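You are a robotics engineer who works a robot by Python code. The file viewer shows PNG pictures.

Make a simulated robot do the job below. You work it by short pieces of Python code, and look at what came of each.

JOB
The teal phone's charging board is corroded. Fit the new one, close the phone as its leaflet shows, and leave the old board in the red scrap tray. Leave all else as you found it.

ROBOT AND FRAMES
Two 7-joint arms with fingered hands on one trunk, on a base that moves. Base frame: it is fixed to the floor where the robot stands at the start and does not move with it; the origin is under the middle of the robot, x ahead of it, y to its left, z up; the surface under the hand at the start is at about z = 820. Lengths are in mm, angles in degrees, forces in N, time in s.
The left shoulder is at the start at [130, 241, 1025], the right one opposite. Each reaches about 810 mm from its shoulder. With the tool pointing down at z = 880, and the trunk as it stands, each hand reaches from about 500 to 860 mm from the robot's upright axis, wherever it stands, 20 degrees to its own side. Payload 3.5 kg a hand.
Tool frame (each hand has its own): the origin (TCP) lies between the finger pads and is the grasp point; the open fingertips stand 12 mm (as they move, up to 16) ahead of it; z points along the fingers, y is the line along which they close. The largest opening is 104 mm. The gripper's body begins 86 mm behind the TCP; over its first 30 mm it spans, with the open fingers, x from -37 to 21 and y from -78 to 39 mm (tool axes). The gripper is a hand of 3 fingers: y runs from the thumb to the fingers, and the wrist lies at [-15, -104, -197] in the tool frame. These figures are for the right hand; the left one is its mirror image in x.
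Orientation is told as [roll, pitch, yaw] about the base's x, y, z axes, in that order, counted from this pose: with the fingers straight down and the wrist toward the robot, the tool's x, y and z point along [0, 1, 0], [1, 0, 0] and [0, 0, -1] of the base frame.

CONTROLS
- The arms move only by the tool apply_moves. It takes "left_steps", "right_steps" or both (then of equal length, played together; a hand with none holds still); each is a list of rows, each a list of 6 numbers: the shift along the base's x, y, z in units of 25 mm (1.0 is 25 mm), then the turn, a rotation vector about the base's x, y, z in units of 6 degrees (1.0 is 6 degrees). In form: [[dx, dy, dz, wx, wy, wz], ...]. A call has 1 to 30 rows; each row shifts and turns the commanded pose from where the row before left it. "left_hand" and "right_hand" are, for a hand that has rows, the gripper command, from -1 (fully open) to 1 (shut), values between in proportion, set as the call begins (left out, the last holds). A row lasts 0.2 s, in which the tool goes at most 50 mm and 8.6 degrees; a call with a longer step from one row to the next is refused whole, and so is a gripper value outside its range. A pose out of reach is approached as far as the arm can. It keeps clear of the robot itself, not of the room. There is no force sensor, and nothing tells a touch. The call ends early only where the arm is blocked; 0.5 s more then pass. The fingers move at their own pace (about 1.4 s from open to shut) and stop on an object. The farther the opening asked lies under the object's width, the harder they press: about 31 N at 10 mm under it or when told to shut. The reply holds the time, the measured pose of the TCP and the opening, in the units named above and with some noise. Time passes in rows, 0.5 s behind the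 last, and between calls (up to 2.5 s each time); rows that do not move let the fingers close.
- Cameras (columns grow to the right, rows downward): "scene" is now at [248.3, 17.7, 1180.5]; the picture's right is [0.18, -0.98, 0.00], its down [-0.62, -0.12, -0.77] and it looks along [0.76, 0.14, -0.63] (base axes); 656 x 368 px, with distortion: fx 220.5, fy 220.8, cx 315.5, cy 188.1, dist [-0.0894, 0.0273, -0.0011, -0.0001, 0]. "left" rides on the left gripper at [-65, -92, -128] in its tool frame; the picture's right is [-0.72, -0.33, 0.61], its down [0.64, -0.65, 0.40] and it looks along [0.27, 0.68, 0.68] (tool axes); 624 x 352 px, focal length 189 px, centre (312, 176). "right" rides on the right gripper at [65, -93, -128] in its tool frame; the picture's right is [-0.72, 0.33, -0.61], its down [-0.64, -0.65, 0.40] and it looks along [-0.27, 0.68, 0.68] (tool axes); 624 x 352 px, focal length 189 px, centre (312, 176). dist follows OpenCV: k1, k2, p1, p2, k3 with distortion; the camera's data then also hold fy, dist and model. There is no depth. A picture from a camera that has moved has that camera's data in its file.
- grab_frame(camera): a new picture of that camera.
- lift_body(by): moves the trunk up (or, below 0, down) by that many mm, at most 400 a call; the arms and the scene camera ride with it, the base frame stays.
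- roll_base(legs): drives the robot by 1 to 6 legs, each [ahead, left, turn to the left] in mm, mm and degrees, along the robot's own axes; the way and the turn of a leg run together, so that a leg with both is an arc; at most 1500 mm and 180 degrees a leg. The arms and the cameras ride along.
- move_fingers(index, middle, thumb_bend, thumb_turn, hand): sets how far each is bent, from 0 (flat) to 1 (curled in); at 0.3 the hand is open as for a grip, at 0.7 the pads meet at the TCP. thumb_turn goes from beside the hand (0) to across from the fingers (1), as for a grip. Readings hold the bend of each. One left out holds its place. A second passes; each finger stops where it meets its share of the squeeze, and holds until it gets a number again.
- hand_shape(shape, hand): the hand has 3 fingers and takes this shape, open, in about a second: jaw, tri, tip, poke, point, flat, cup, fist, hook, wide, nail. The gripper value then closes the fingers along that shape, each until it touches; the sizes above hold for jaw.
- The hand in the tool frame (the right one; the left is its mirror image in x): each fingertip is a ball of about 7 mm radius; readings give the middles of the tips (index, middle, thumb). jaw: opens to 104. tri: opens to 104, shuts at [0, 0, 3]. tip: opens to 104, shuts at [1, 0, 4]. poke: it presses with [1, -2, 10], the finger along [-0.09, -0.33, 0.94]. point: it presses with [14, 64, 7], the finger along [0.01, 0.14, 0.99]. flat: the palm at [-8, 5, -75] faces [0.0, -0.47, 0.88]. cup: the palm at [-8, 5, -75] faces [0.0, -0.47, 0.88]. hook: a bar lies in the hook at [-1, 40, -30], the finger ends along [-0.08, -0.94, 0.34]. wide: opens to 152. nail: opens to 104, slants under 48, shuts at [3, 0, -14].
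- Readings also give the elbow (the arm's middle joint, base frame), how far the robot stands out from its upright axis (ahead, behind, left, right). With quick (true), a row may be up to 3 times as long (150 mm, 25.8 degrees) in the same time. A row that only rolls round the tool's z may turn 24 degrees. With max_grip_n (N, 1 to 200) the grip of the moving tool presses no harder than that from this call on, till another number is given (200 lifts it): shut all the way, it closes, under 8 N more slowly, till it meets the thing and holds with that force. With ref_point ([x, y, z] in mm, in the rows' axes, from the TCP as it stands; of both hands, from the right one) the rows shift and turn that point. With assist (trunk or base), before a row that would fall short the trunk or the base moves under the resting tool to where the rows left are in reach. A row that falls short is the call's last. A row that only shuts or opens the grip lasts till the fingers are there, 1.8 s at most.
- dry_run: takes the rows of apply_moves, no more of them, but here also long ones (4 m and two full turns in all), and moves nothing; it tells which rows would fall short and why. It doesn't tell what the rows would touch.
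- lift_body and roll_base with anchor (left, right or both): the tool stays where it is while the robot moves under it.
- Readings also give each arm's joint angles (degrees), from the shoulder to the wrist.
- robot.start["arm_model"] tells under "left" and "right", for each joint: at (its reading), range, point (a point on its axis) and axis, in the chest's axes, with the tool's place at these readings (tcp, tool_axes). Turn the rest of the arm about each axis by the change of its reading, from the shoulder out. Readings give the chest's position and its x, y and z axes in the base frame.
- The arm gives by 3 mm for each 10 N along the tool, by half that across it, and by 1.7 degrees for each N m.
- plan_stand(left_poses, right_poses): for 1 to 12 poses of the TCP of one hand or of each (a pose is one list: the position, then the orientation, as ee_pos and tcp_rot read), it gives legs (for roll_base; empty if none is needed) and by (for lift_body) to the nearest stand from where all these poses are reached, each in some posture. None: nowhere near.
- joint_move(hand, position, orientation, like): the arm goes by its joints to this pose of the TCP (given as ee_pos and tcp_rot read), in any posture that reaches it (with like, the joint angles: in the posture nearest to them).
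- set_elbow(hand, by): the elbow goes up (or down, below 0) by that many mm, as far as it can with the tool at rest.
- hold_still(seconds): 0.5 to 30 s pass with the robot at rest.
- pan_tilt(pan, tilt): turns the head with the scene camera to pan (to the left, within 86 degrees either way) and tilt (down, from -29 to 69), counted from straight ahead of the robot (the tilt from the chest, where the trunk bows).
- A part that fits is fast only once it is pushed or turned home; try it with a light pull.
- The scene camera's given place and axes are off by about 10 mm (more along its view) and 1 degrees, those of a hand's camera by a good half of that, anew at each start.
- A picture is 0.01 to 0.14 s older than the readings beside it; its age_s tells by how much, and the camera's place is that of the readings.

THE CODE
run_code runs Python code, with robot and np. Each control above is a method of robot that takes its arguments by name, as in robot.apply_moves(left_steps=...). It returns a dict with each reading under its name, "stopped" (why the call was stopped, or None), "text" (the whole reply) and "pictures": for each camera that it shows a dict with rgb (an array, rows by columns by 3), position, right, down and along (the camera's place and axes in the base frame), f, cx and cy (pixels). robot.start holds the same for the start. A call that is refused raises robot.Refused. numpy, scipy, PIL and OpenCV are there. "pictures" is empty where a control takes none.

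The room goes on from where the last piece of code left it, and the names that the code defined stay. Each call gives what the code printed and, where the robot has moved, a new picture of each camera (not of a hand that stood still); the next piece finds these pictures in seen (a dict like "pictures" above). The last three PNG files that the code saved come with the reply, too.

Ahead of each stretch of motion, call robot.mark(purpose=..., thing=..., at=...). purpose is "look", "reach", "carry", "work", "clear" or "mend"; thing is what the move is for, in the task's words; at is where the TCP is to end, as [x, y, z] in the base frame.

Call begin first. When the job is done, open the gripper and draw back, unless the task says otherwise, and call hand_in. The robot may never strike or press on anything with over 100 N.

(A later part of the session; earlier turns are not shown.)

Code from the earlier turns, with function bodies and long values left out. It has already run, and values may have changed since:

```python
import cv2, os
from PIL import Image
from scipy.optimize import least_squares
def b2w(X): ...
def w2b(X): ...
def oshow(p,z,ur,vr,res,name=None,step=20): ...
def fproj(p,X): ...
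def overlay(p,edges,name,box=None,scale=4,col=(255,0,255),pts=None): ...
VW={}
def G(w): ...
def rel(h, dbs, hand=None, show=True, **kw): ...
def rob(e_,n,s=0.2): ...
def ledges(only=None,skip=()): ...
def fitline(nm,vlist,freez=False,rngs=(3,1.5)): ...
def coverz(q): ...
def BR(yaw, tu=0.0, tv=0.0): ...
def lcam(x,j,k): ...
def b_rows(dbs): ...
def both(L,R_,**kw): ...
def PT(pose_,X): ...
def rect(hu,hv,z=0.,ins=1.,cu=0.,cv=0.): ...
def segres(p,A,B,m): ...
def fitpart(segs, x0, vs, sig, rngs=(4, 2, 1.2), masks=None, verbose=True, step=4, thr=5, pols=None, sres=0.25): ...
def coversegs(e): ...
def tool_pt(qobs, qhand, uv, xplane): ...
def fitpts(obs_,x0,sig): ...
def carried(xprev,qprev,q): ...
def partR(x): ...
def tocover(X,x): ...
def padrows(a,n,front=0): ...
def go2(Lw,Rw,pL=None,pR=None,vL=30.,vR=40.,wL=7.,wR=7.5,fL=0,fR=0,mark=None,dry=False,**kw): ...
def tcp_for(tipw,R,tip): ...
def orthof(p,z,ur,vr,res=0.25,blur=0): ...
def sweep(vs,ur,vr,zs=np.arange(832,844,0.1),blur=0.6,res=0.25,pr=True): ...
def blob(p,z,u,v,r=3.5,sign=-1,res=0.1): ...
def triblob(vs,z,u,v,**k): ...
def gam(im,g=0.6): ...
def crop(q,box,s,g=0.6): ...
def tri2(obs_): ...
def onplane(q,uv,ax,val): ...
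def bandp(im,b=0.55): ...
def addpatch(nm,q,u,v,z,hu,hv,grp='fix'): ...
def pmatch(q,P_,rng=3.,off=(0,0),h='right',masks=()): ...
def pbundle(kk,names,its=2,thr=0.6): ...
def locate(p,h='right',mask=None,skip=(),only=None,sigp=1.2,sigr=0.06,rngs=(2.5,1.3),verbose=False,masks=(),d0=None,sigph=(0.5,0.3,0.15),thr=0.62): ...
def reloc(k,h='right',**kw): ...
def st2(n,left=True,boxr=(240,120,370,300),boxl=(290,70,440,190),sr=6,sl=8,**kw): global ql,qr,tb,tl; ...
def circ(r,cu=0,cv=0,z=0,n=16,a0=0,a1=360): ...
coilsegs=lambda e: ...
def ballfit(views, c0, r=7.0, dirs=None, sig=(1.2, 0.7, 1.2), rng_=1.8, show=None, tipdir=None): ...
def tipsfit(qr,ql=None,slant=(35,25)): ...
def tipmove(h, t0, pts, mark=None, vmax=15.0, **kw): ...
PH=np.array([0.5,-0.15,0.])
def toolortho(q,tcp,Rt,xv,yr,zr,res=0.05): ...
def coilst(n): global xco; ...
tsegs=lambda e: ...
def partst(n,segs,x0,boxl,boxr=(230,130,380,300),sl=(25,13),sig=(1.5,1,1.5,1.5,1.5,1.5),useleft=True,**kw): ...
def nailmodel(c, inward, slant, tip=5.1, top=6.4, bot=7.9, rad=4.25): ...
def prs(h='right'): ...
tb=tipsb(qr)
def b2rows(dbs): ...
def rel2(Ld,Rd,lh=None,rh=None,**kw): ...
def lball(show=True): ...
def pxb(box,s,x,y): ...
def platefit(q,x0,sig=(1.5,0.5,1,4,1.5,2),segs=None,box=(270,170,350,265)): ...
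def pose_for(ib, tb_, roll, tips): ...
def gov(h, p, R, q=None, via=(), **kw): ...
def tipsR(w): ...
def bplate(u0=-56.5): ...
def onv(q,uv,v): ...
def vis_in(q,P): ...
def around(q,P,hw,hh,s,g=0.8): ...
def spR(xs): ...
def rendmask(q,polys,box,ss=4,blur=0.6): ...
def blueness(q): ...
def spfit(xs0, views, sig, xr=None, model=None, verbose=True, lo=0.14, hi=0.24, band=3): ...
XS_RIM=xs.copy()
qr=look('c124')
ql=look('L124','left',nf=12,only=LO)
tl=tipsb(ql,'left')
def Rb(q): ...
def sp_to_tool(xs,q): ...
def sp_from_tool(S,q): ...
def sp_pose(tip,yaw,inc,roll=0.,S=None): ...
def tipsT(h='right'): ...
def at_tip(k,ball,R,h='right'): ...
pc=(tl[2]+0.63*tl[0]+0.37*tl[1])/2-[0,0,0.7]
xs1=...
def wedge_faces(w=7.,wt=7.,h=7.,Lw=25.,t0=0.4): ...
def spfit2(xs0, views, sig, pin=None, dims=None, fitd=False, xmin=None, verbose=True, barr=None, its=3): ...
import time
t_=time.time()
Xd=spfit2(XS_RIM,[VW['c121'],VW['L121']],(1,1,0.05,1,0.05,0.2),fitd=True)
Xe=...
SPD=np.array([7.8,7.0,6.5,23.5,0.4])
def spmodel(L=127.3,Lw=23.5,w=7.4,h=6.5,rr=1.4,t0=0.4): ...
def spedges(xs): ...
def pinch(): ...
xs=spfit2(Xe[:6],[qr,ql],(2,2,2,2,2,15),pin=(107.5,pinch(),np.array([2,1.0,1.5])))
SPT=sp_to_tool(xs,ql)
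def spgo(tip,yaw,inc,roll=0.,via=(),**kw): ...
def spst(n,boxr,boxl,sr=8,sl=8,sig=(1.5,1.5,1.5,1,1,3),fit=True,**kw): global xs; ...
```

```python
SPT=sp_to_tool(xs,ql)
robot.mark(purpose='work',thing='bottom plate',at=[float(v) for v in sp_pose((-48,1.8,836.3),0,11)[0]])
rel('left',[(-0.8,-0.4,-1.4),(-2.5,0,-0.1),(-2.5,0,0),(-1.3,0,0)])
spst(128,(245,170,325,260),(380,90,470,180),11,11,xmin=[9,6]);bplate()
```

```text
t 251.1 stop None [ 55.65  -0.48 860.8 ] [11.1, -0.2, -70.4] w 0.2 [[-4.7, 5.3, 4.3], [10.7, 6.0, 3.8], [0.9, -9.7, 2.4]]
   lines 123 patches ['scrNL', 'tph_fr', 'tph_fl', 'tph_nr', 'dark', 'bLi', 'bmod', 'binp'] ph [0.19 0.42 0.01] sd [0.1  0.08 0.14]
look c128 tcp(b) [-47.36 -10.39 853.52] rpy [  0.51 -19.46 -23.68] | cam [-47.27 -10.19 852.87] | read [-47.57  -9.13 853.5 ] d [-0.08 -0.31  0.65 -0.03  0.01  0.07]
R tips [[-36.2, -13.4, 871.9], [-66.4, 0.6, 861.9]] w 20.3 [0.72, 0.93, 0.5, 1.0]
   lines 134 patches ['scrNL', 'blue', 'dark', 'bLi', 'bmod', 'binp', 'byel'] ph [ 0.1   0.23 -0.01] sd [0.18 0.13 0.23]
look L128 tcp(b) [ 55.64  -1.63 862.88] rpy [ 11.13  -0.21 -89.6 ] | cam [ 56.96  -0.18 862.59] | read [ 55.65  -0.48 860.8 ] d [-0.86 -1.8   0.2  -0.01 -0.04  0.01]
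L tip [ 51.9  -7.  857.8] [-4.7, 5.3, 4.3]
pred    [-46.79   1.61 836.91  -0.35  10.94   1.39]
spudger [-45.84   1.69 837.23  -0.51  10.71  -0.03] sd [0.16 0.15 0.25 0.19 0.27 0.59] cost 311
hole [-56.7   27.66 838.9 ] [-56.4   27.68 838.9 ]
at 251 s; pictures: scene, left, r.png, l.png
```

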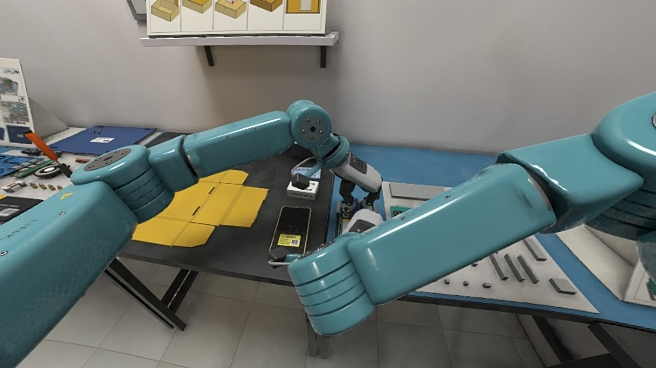

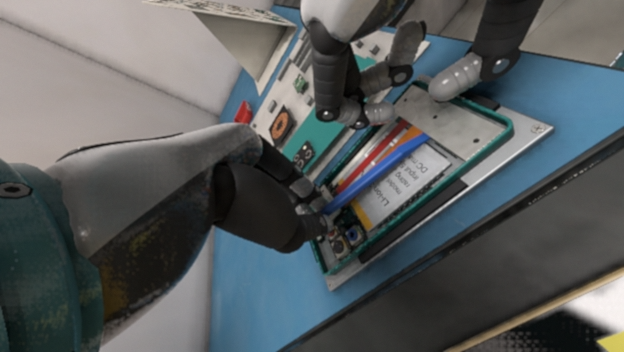

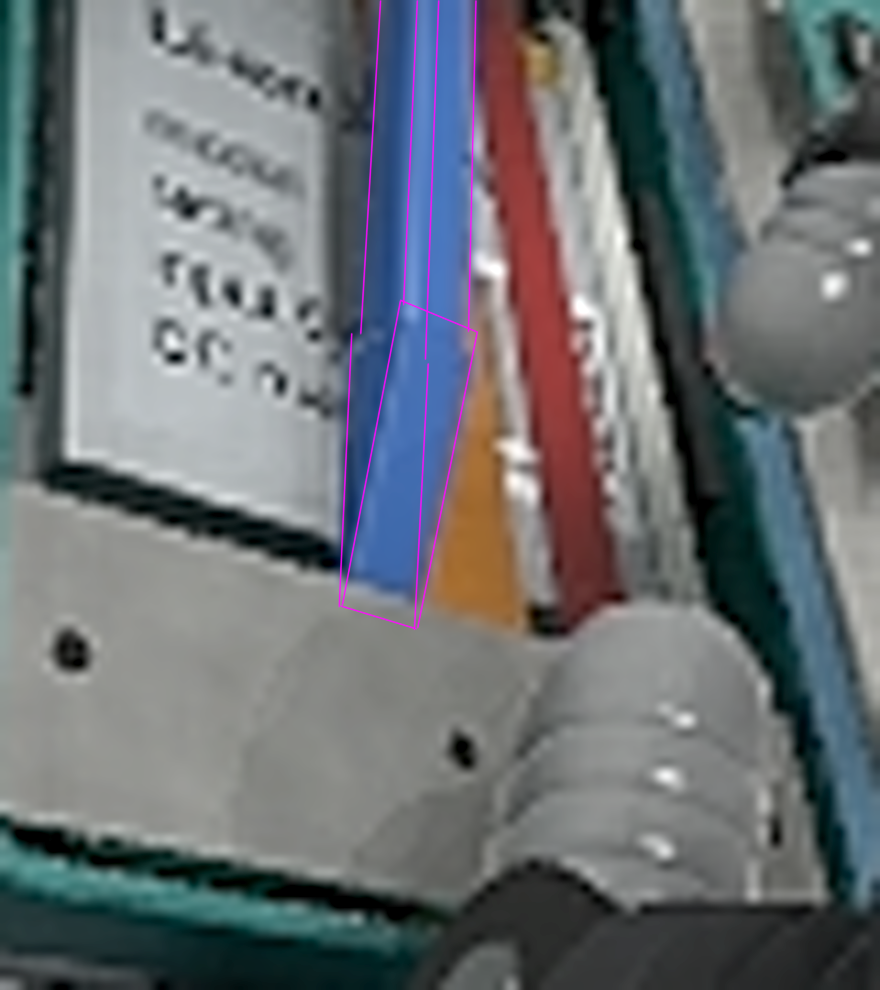

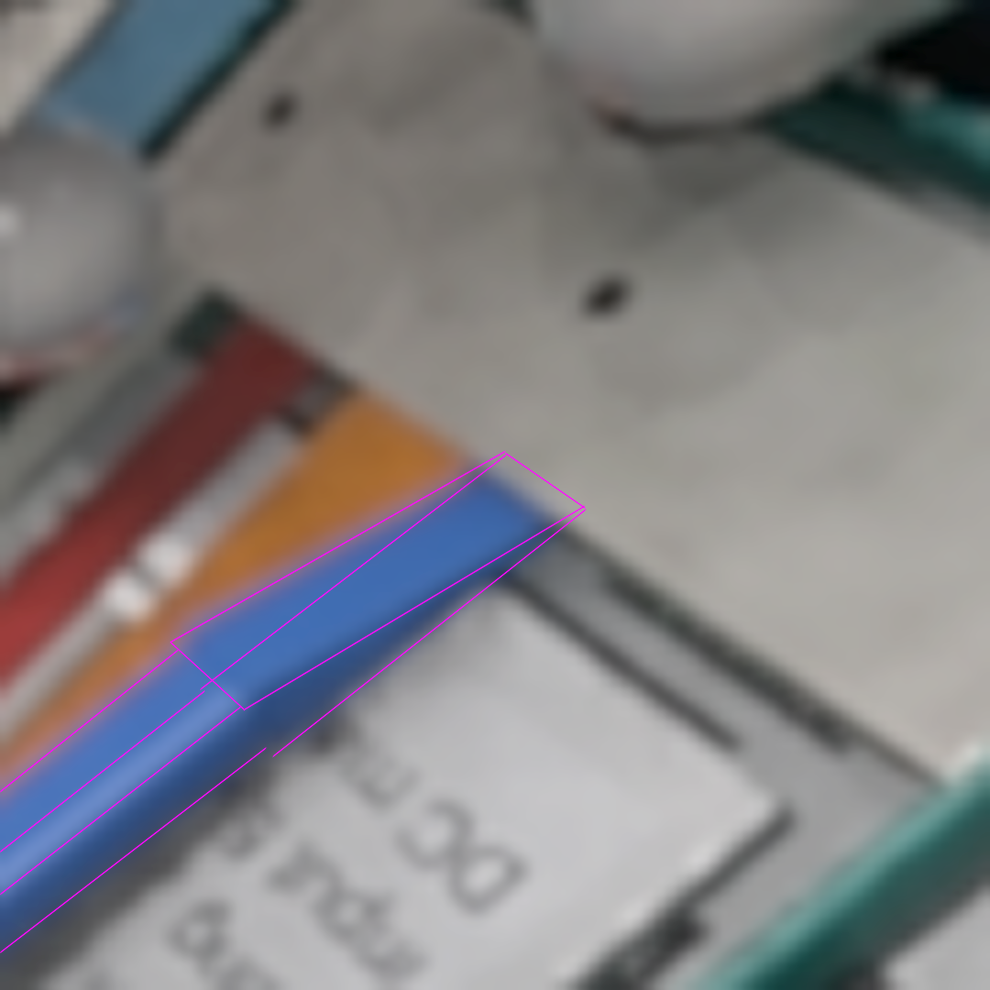

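```python
robot.mark(purpose='work',thing='bottom plate',at=[float(v) for v in sp_pose((-50.5,1.8,836.2),0,11)[0]])
rel('left',[(-1.2,0.1,-0.6),(-1.3,0,-0.1),(-1.2,0,0)])
spst(129,(245,170,325,260),(380,90,470,180),11,11,fit=False);bplate()
```

```text
t 252.0 stop None [ 52.52   1.15 860.2 ] [11.2, -0.3, -70.4] w 0.2 [[-4.7, 5.3, 4.3], [10.7, 6.0, 3.8], [0.9, -9.7, 2.4]]
   lines 122 patches ['scrNL', 'tph_fr', 'tph_fl', 'tph_nr', 'blue', 'dark', 'bLi', 'bmod', 'binp'] ph [0.25 0.51 0.  ] sd [0.1  0.09 0.15]
look c129 tcp(b) [-47.5  -10.2  853.66] rpy [  0.49 -19.44 -23.71] | cam [-47.47 -10.21 852.98] | read [-47.76  -9.06 853.6 ] d [-0.01 -0.01  0.71 -0.04  0.04  0.04]
R tips [[-36.4, -13.3, 872.0], [-66.5, 0.8, 862.1]] w 20.3 [0.72, 0.93, 0.5, 1.0]
   lines 132 patches ['scrNL', 'blue', 'dark', 'bLi', 'bmod', 'byel'] ph [-0.02  0.3  -0.02] sd [0.17 0.13 0.22]
look L129 tcp(b) [ 51.08  -0.39 862.28] rpy [ 11.23  -0.3  -89.58] | cam [ 52.29   0.57 861.06] | read [ 52.52   1.15 860.2 ] d [-0.92 -1.27  1.12 -0.02 -0.04  0.01]
L tip [ 47.3  -5.7 857.2] [-4.7, 5.3, 4.3]
pred    [-51.32   2.79 836.13  -0.32  11.04   1.31]
hole [-59.65  27.77 838.9 ] [-59.33  27.71 838.9 ]
at 252 s; pictures: scene, left, r.png, l.png
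```

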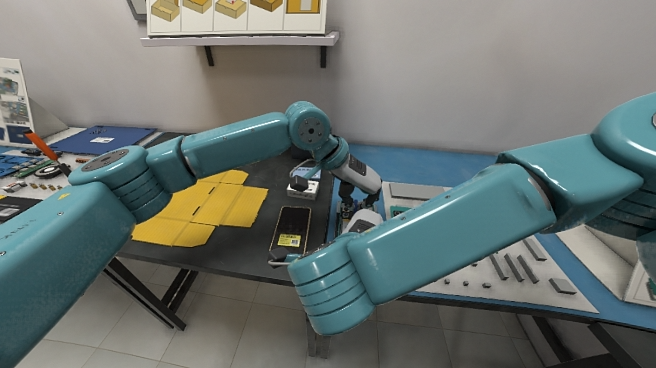

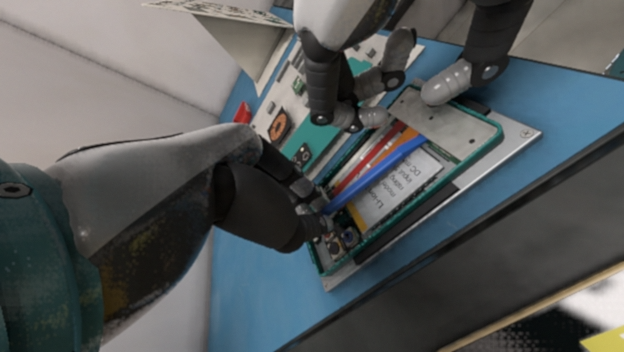

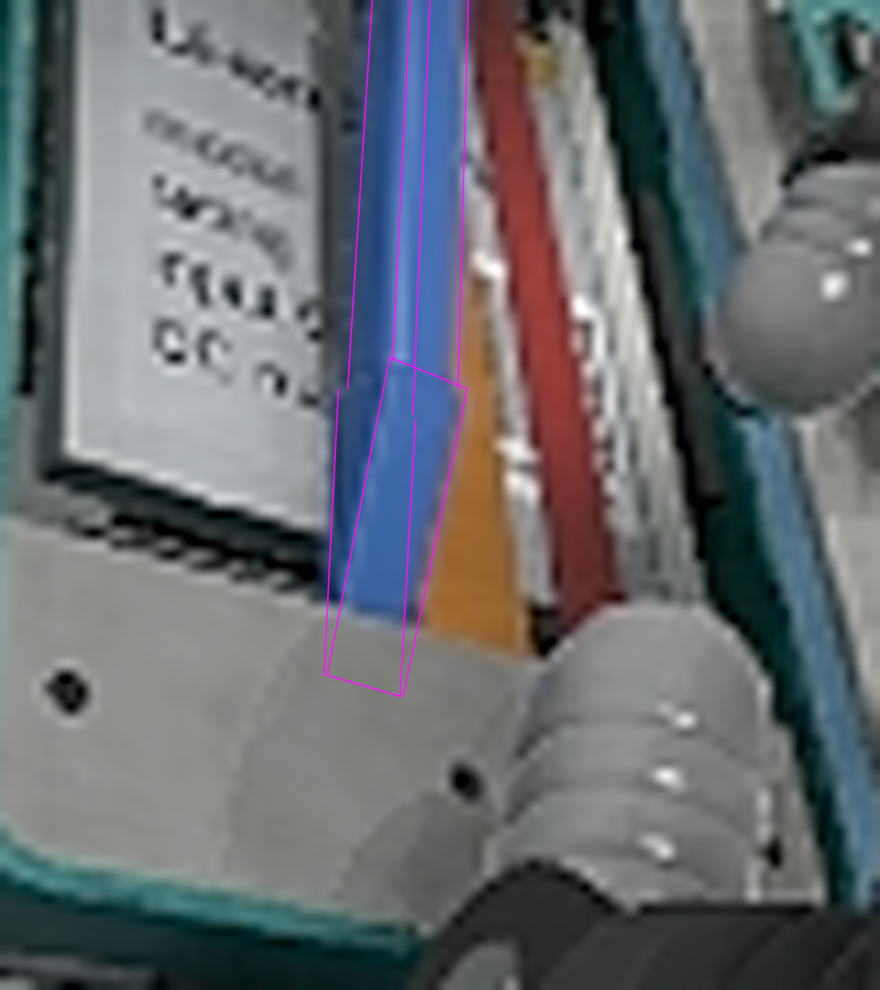

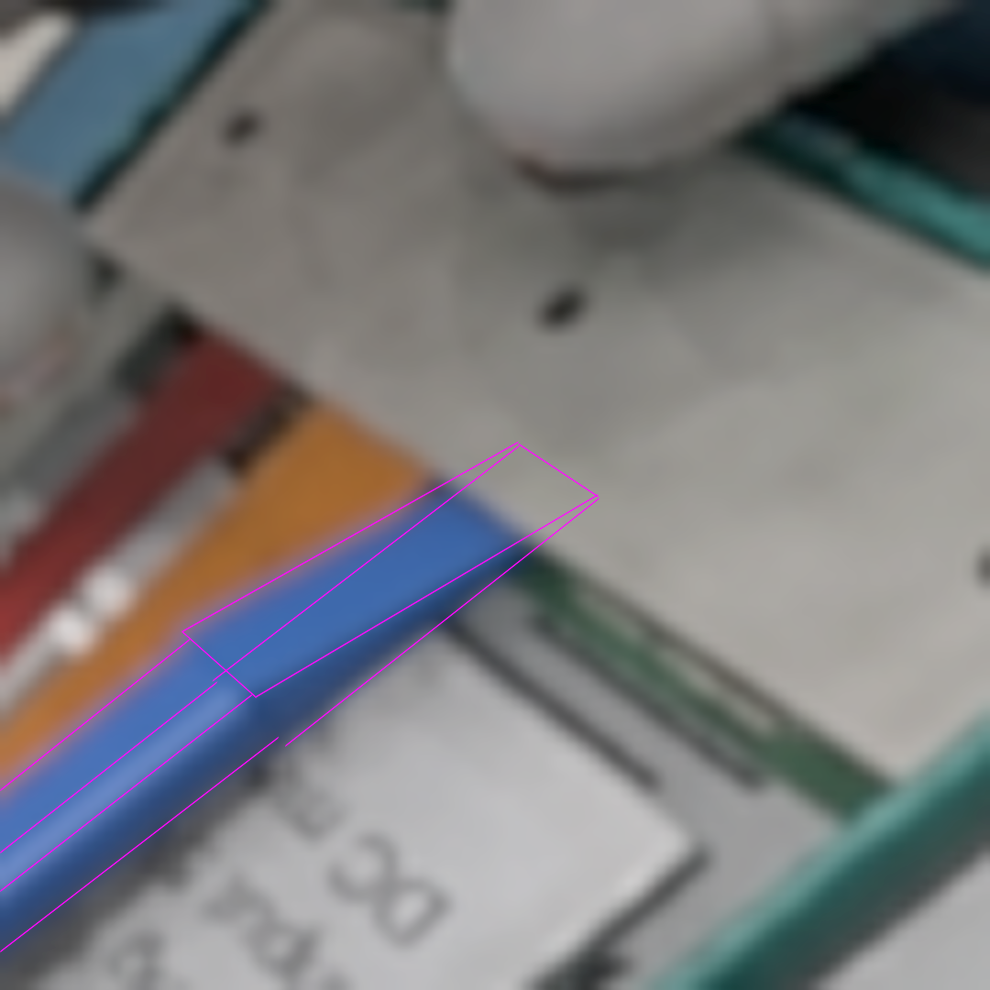

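```python
robot.mark(purpose='work',thing='bottom plate',at=[float(v) for v in sp_pose((-60,2.0,836.3),0,11)[0]])
d=np.array([-55.5,1.0,855.0])-tb[2]
rel2([(-2,-0.6,0.2),(-3,-0.2,0),(-2.5,0,0),(-1.2,0,0)],[(0,0,0),d*0.35,d*0.4,d*0.25])
spst(130,(245,170,345,280),(380,80,480,180),9,10,fit=False)
```

```text
t 253.1 [ 42.39   0.98 860.4 ] [11.1, -0.3, -70.4] w 0.2 [[-4.7, 5.3, 4.3], [10.7, 6.0, 3.8], [0.9, -9.7, 2.4]] [0.7, 0.7, 0.67, 1.0]
t 253.1 [-36.81  -8.65 843.  ] [0.4, -19.6, -4.4] w 20.3 [[1.8, 16.9, -13.5], [-8.6, -3.9, -47.0], [2.6, -17.8, -15.2]] [0.72, 0.93, 0.5, 1.0]
   lines 103 patches ['scrNL', 'tph_fr', 'tph_fl', 'blue', 'dark', 'bLi', 'bmod', 'binp'] ph [ 0.08  0.39 -0.02] sd [0.1  0.1  0.11]
look c130 tcp(b) [-37.15 -11.01 844.52] rpy [  0.49 -19.39 -23.66] | cam [-37.88  -9.38 844.18] | read [-36.81  -8.65 843.  ] d [ 1.14 -1.36  0.28 -0.   -0.03  0.04]
R tips [[-26.0, -14.1, 862.9], [-56.2, 0.0, 853.0]] w 20.3 [0.72, 0.93, 0.5, 1.0]
   lines 128 patches ['scrNL', 'blue', 'bLi', 'bmod', 'binp', 'byel'] ph [0.02 0.24 0.01] sd [0.16 0.13 0.22]
look L130 tcp(b) [ 42.04  -0.76 862.9 ] rpy [ 11.24  -0.26 -89.6 ] | cam [ 43.11   0.82 862.55] | read [ 42.39   0.98 860.4 ] d [-0.62 -1.94  0.27 -0.02 -0.03  0.07]
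L tip [ 38.3  -6.1 857.8] [-4.7, 5.3, 4.3]
pred    [-60.34   2.47 836.72  -0.35  11.06   1.35]
at 253 s; pictures: scene, right, left, r.png, l.png
```

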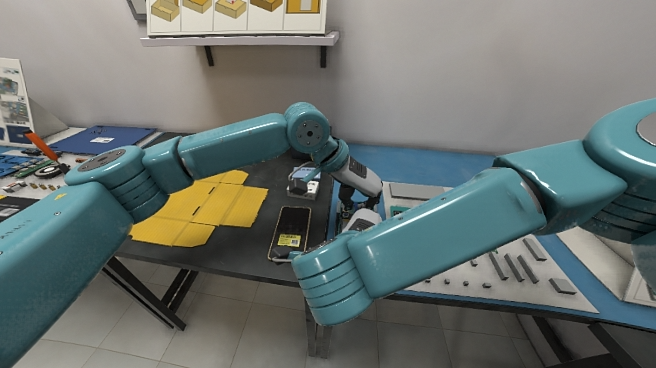

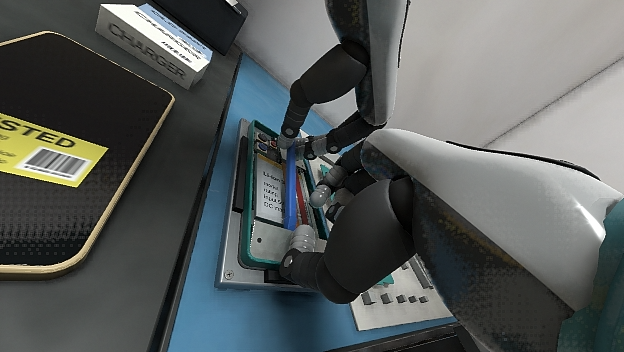

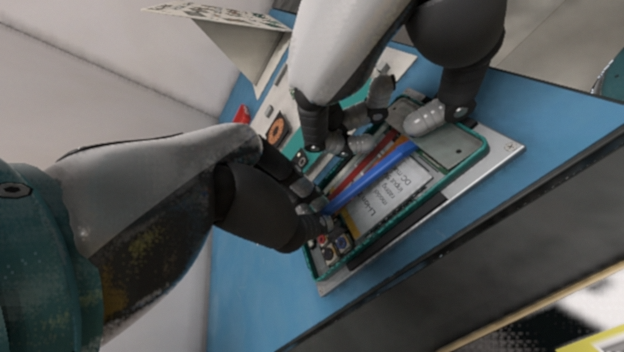

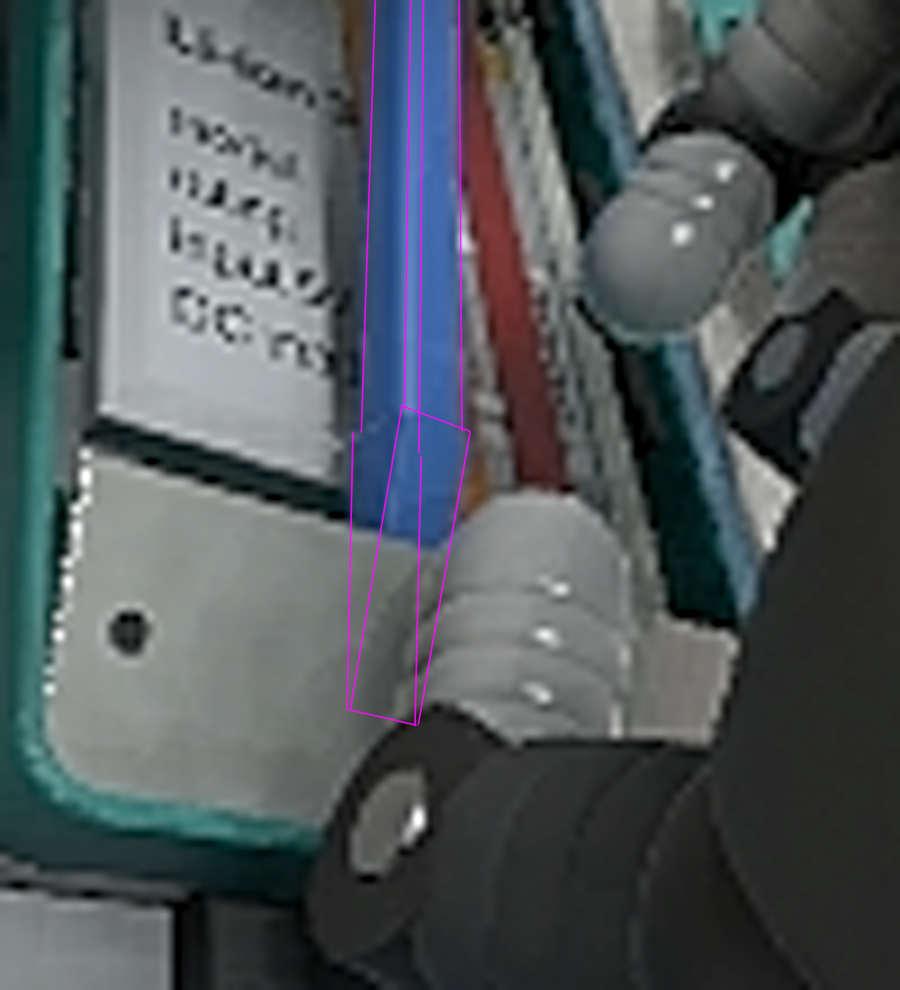

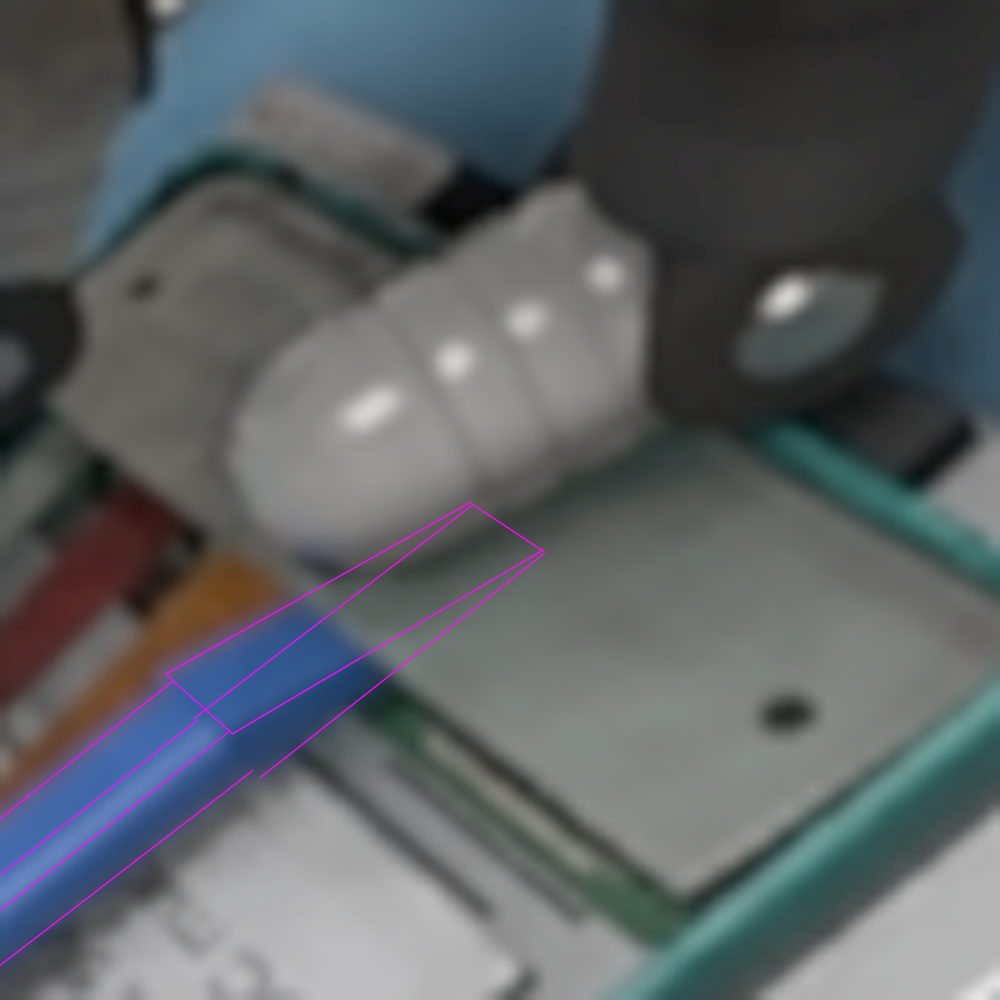

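```python
br_,bl_=(245,170,345,280),(380,80,480,180)
print(tri2([(qr,pxb(br_,9,130,632)),(ql,pxb(bl_,10,788,714))]),tri2([(qr,pxb(br_,9,85,447)),(ql,pxb(bl_,10,690,898))]))
robot.mark(purpose='carry',thing='bottom plate',at=[float(v) for v in b2w(w2b(qr['tcp'])+[22,0,-3])])
rel('right',[(1.0,0.5,-1.8),(0.4,0.2,-1.4)])
rel2([(2,0,0),(4,0,0),(5,0,0),(5,0,0.2),(4,0,0.2),(2,0,0)],[(2,0,0),(4,0,0),(5,0,0),(5,0,0.2),(4,0,0.2),(2,0,0)])
spst(131,(235,170,345,300),(380,80,500,190),8,9,fit=False)
```

```text
(array([-59.95,  27.57, 840.11]), [0.02, 0.02]) (array([-48.45,  33.68, 843.47]), [0.22, 0.22])
t 253.9 stop None [-36.28  -9.26 841.  ] [0.4, -19.6, -4.4] w 20.3 [[1.8, 16.9, -13.5], [-8.6, -3.9, -47.0], [2.6, -17.8, -15.2]]
t 255.7 [ 65.02  -0.36 861.  ] [11.1, -0.3, -70.4] w 0.3 [[-5.0, 4.4, 3.5], [12.2, 5.6, 4.0], [0.9, -11.6, 2.2]] [0.7, 0.7, 0.67, 1.0]
t 255.7 [-14.5  -10.29 841.3 ] [0.5, -19.3, -4.3] w 19.7 [[1.8, 16.9, -13.5], [-8.6, -3.9, -47.0], [3.0, -17.6, -14.9]] [0.72, 0.93, 0.5, 1.0]
   lines 97 patches ['scrNL', 'tph_fr', 'blue', 'red', 'dark', 'bLi', 'bmod', 'binp'] ph [0.6  0.3  0.11] sd [0.1  0.08 0.13]
look c131 tcp(b) [-14.36 -11.08 842.83] rpy [  0.54 -19.35 -23.68] | cam [-13.5  -10.17 842.95] | read [-14.5  -10.29 841.3 ] d [-0.47 -1.01 -0.15 -0.09  0.04  0.01]
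R tips [[-3.2, -14.2, 861.2], [-33.0, 0.2, 851.1]] w 19.7 [0.72, 0.93, 0.5, 1.0]
   lines 112 patches ['scrNL', 'blue', 'dark', 'pcb', 'bLi', 'bmod', 'binp', 'byel'] ph [ 0.41  0.29 -0.06] sd [0.17 0.15 0.23]
look L131 tcp(b) [ 63.53  -1.42 862.04] rpy [ 11.08  -0.15 -89.7 ] | cam [ 64.    -0.63 860.78] | read [ 65.02  -0.36 861.  ] d [-0.33 -0.96  1.14 -0.01 -0.06  0.04]
L tip [ 59.3  -5.9 857.7] [-5.0, 4.4, 3.5]
pred    [-38.92   2.04 836.17  -0.47  10.89   1.45]
at 256 s; pictures: scene, right, left, r.png, l.png
```

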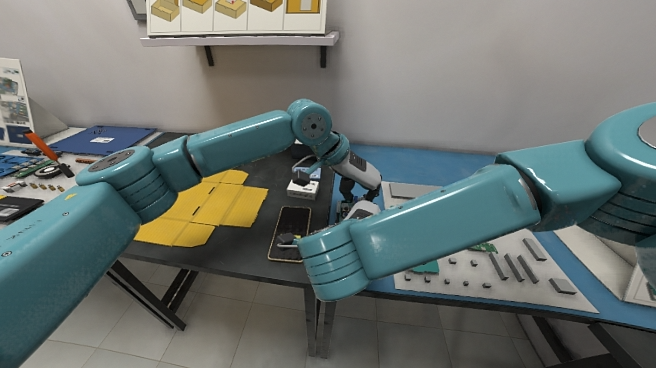

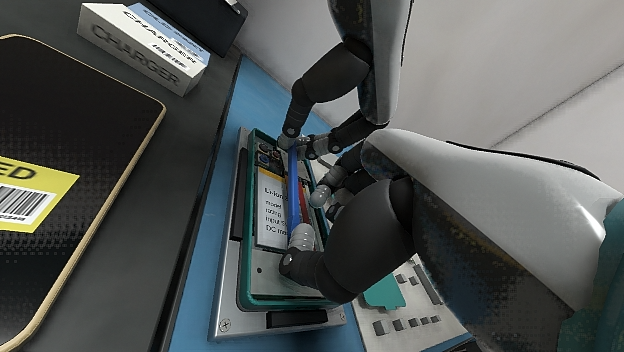

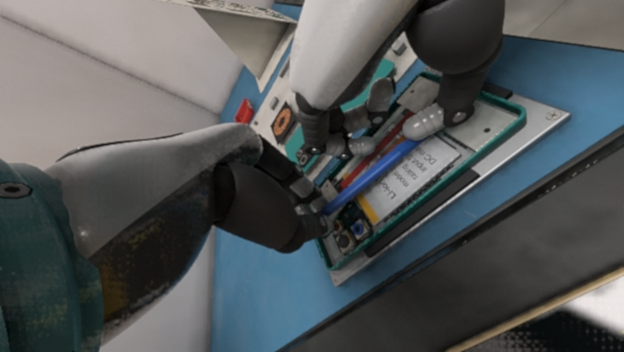

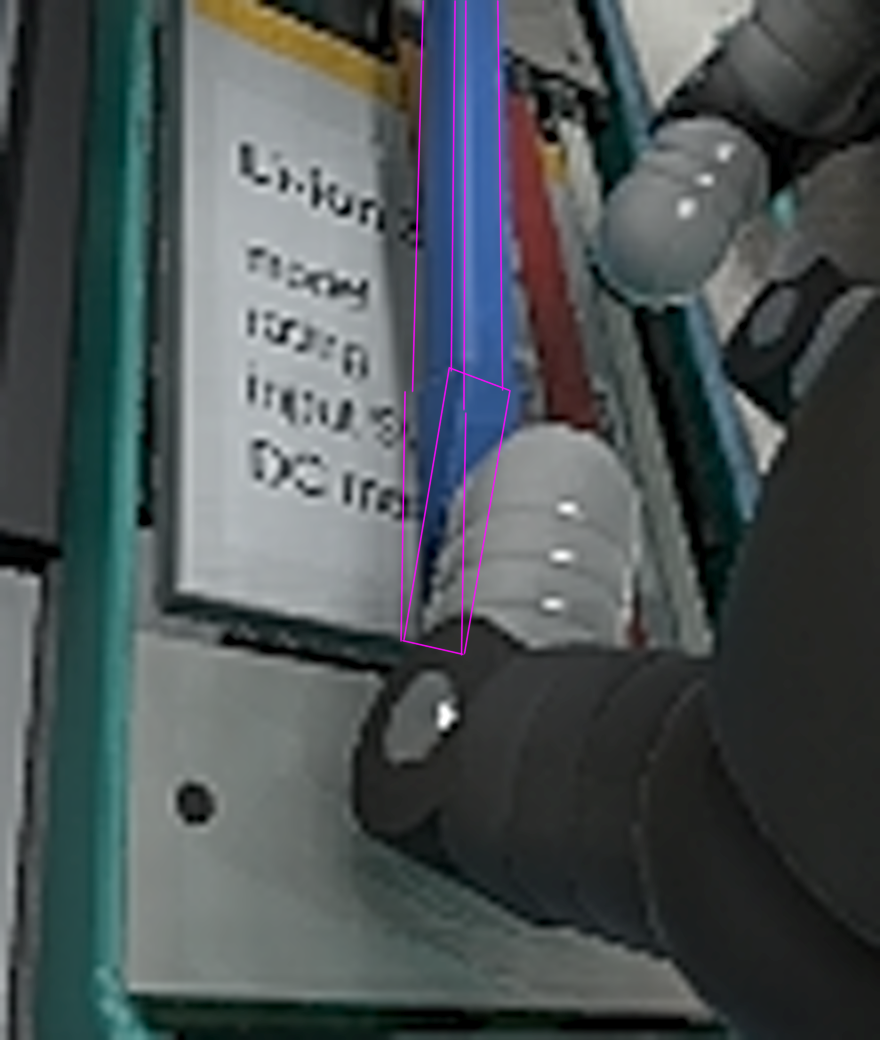

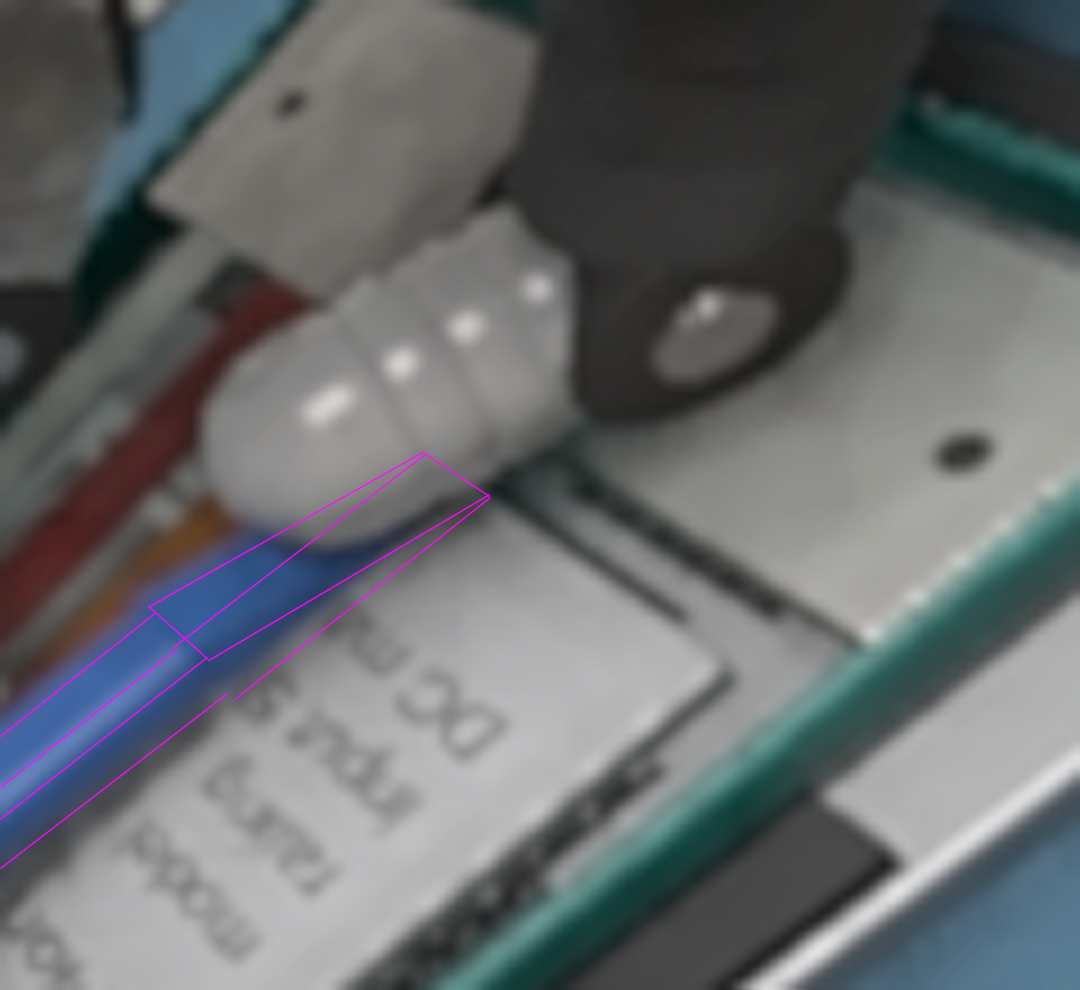

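```python
br_,bl_=(235,170,345,300),(380,80,500,190)
print(tri2([(qr,pxb(br_,8,195,803)),(ql,pxb(bl_,9,963,453))]))
bplate(-56.5)
a=oshow(qr,838.9,(-80,-30),(-10,42),0.07,step=5);b=oshow(ql,838.9,(-80,-30),(-45,42),0.07,step=5)
Image.fromarray(gam(a,0.7)).save('a.png');Image.fromarray(gam(b,0.7)).save('b.png')
```

```text
(array([-55.65,  27.74, 838.55]), [0.15, 0.15])
hole [-56.44  27.55 838.9 ] [-55.94  27.71 838.9 ]
at 256 s; pictures: a.png, b.png
```

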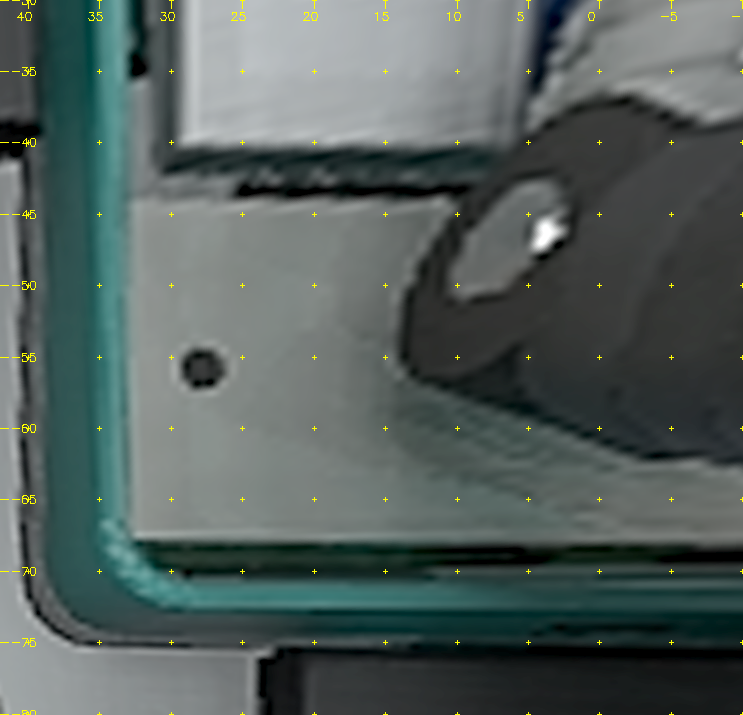

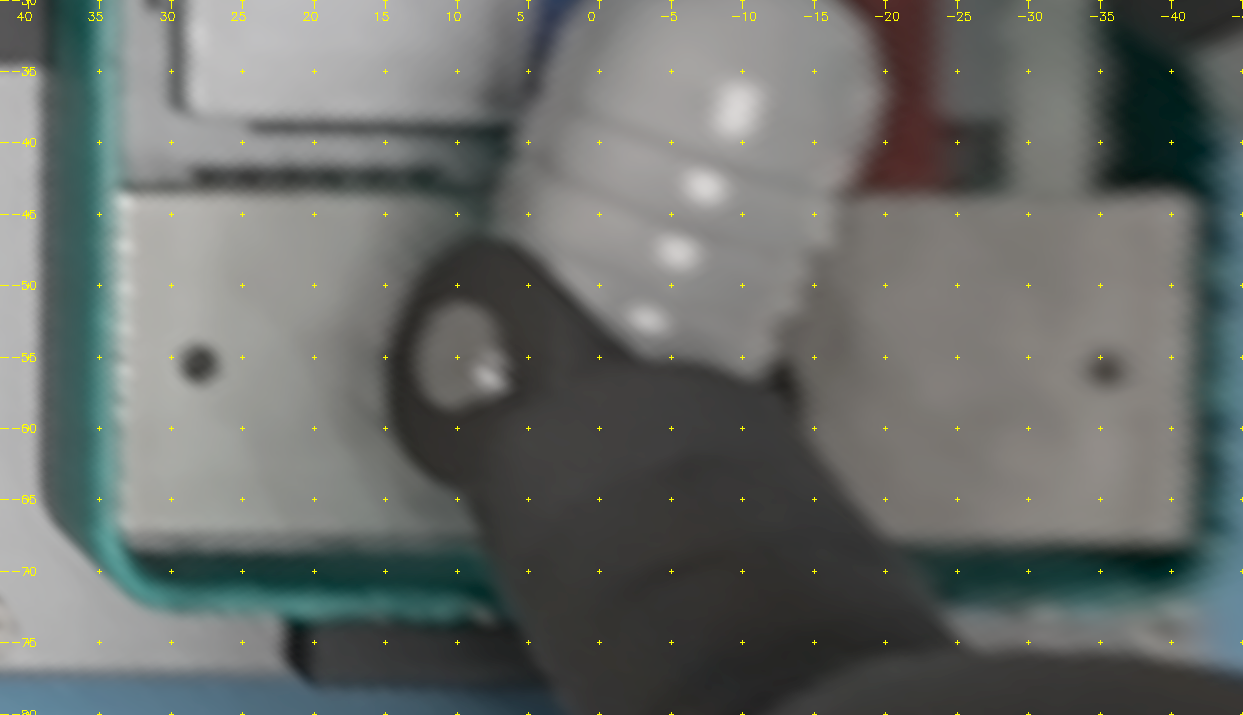

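```python
PH[:]=[0.5,0.3,0]
gov('right',b2w(np.array([-69.5,-14,853.])),BR(0),via=[(b2w(w2b(qr['tcp'])+[-3,-2,12]),qr['Rt'])],hand=G(24),mark=('mend','bottom plate'),vmax=14.)
spst(132,(255,130,375,260),(380,90,480,190),8,10,sig=(2,3,3,3,3,8),barr=[(30,85),(30,85)])
```

```text
t 257.6 [-70.28 -13.8  851.5 ] [-0.1, 0.1, 19.0] w 24.5 [[1.9, 18.7, -14.5], [-10.1, -2.1, -46.9], [1.8, -20.0, -15.3]] [0.71, 0.93, 0.5, 1.0]
   lines 94 patches ['lab', 'lab2', 'scrNL', 'tph_fr', 'tph_fl', 'tph_nr', 'blue', 'dark', 'bLi', 'bmod', 'binp'] ph [0.68 0.53 0.01] sd [0.11 0.13 0.14]
look c132 tcp(b) [-69.9  -14.32 851.34] rpy [-0.18  0.12 -0.29] | cam [-69.71 -13.75 851.64] | read [-70.28 -13.8  851.5 ] d [ 0.13 -0.33 -0.27 -0.08  0.04 -0.05]
R tips [[-51.2, -12.5, 865.8], [-89.9, -12.4, 866.7]] w 24.5 [0.71, 0.93, 0.5, 1.0]
   lines 143 patches ['scrNL', 'blue', 'dark', 'pcb', 'bLi', 'bmod', 'binp', 'byel'] ph [ 0.49  0.26 -0.03] sd [0.18 0.14 0.25]
look L132 tcp(b) [ 63.68  -1.51 861.61] rpy [ 11.11  -0.14 -89.68] | cam [ 63.96  -0.64 860.51] | read [ 64.92  -0.32 860.7 ] d [-0.13 -0.99  0.98 -0.02 -0.05  0.06]
L tip [ 59.5  -5.9 857.2] [-5.0, 4.4, 3.5]
pred    [-38.76   1.91 835.68  -0.45  10.92   1.46]
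spudger [-39.02   1.82 837.56   0.    10.04   2.18] sd [0.03 0.04 0.06 0.08 0.14 0.46] cost 451
at 258 s; pictures: scene, right, r.png, l.png
```

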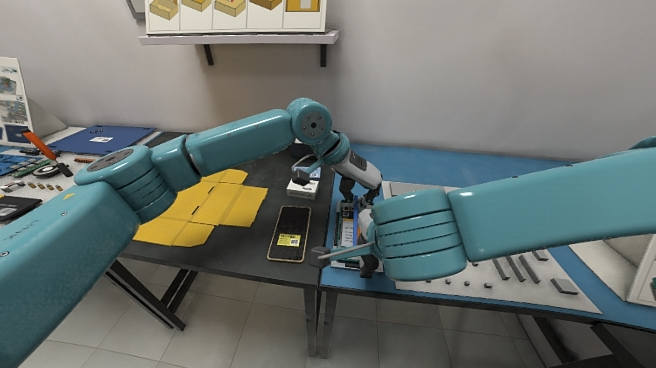

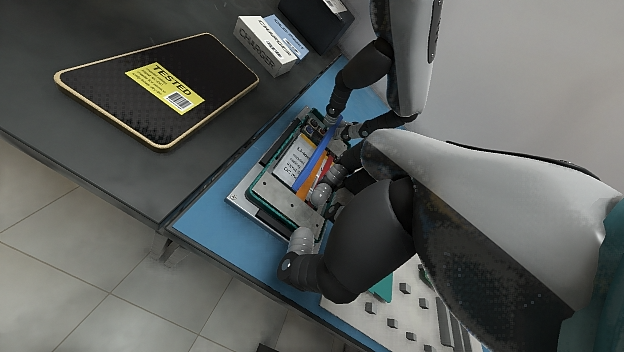

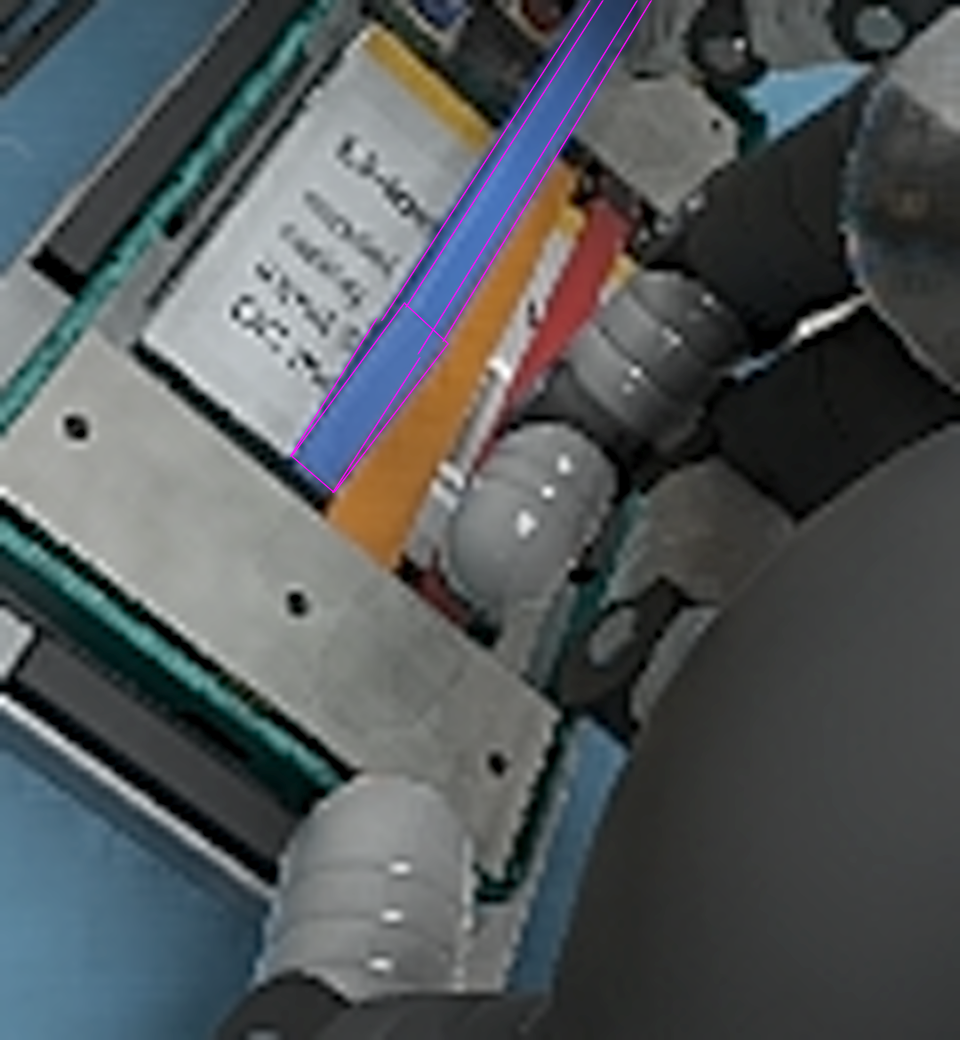

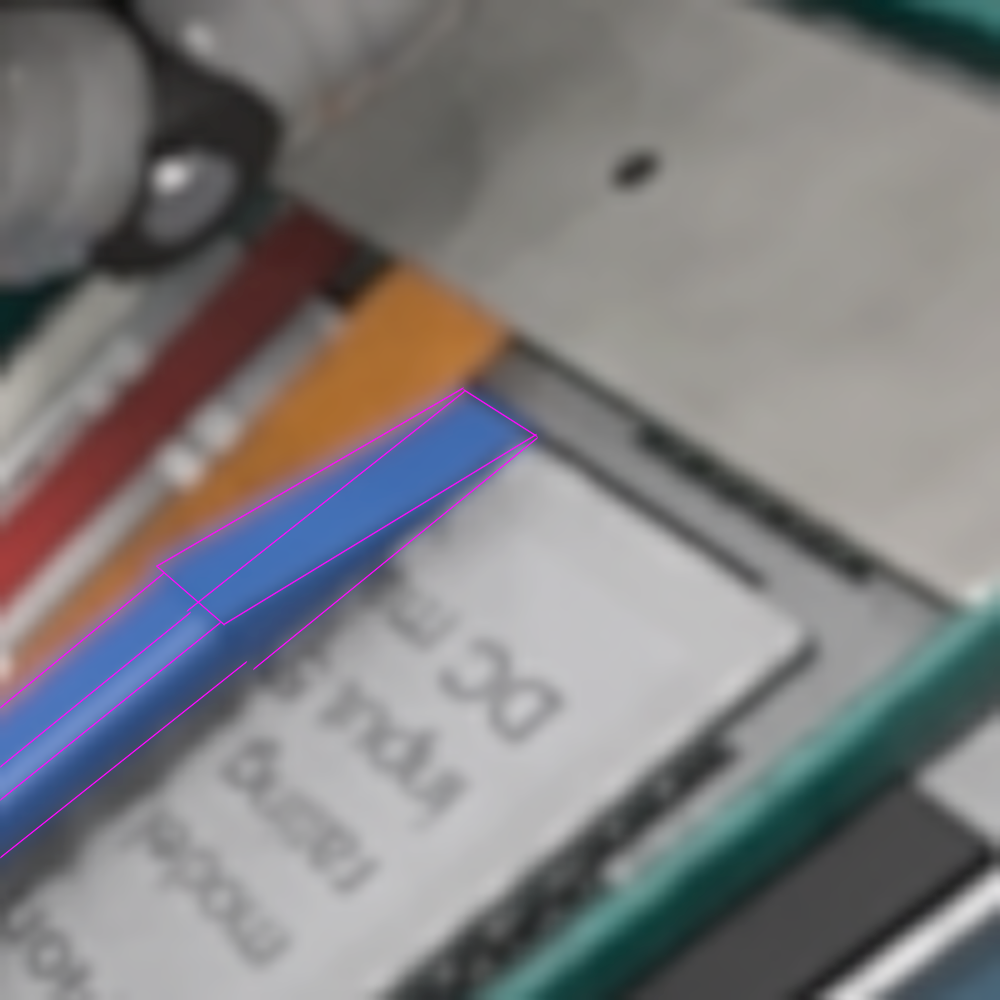

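```python
robot.mark(purpose='work',thing='bottom plate',at=[float(v) for v in sp_pose((-43.5,1.9,835.7),0,11)[0]])
rel('left',[(-2.2,0.1,0),(-2.1,0,0)])
spst(133,(255,130,375,260),(380,90,480,190),8,10,sig=(1,2,3,2,2,5),xmin=[0,0])
```

```text
t 258.3 stop None [ 60.53  -0.17 860.4 ] [11.1, -0.2, -70.4] w 0.3 [[-5.0, 4.4, 3.5], [12.2, 5.6, 4.0], [0.9, -11.6, 2.2]]
   lines 93 patches ['lab', 'lab2', 'scrNL', 'tph_fr', 'tph_fl', 'tph_nr', 'blue', 'dark', 'bLi', 'bmod', 'binp'] ph [ 0.7   0.46 -0.  ] sd [0.11 0.12 0.13]
look c133 tcp(b) [-70.02 -13.81 851.92] rpy [-0.11 -0.06 -0.25] | cam [-71.21 -13.14 852.48] | read [-70.28 -13.48 851.7 ] d [ 1.3  -0.22 -0.59 -0.06 -0.    0.07]
R tips [[-51.3, -12.0, 866.4], [-90.0, -11.9, 867.2]] w 24.5 [0.71, 0.93, 0.5, 1.0]
   lines 136 patches ['scrNL', 'blue', 'red', 'dark', 'bLi', 'bmod', 'binp', 'byel'] ph [0.75 0.14 0.  ] sd [0.19 0.13 0.23]
look L133 tcp(b) [ 60.08  -1.81 862.64] rpy [ 11.12  -0.21 -89.59] | cam [ 61.12   0.06 861.43] | read [ 60.53  -0.17 860.4 ] d [-0.49 -2.13  1.09 -0.02 -0.06  0.03]
L tip [ 55.9  -6.3 858.3] [-5.0, 4.4, 3.5]
pred    [-42.36   1.42 836.68  -0.34  10.94   1.4 ]
spudger [-42.26   1.4  837.26  -0.    10.79   2.22] sd [0.03 0.04 0.06 0.08 0.13 0.46] cost 440
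at 258 s; pictures: scene, left, r.png, l.png
```

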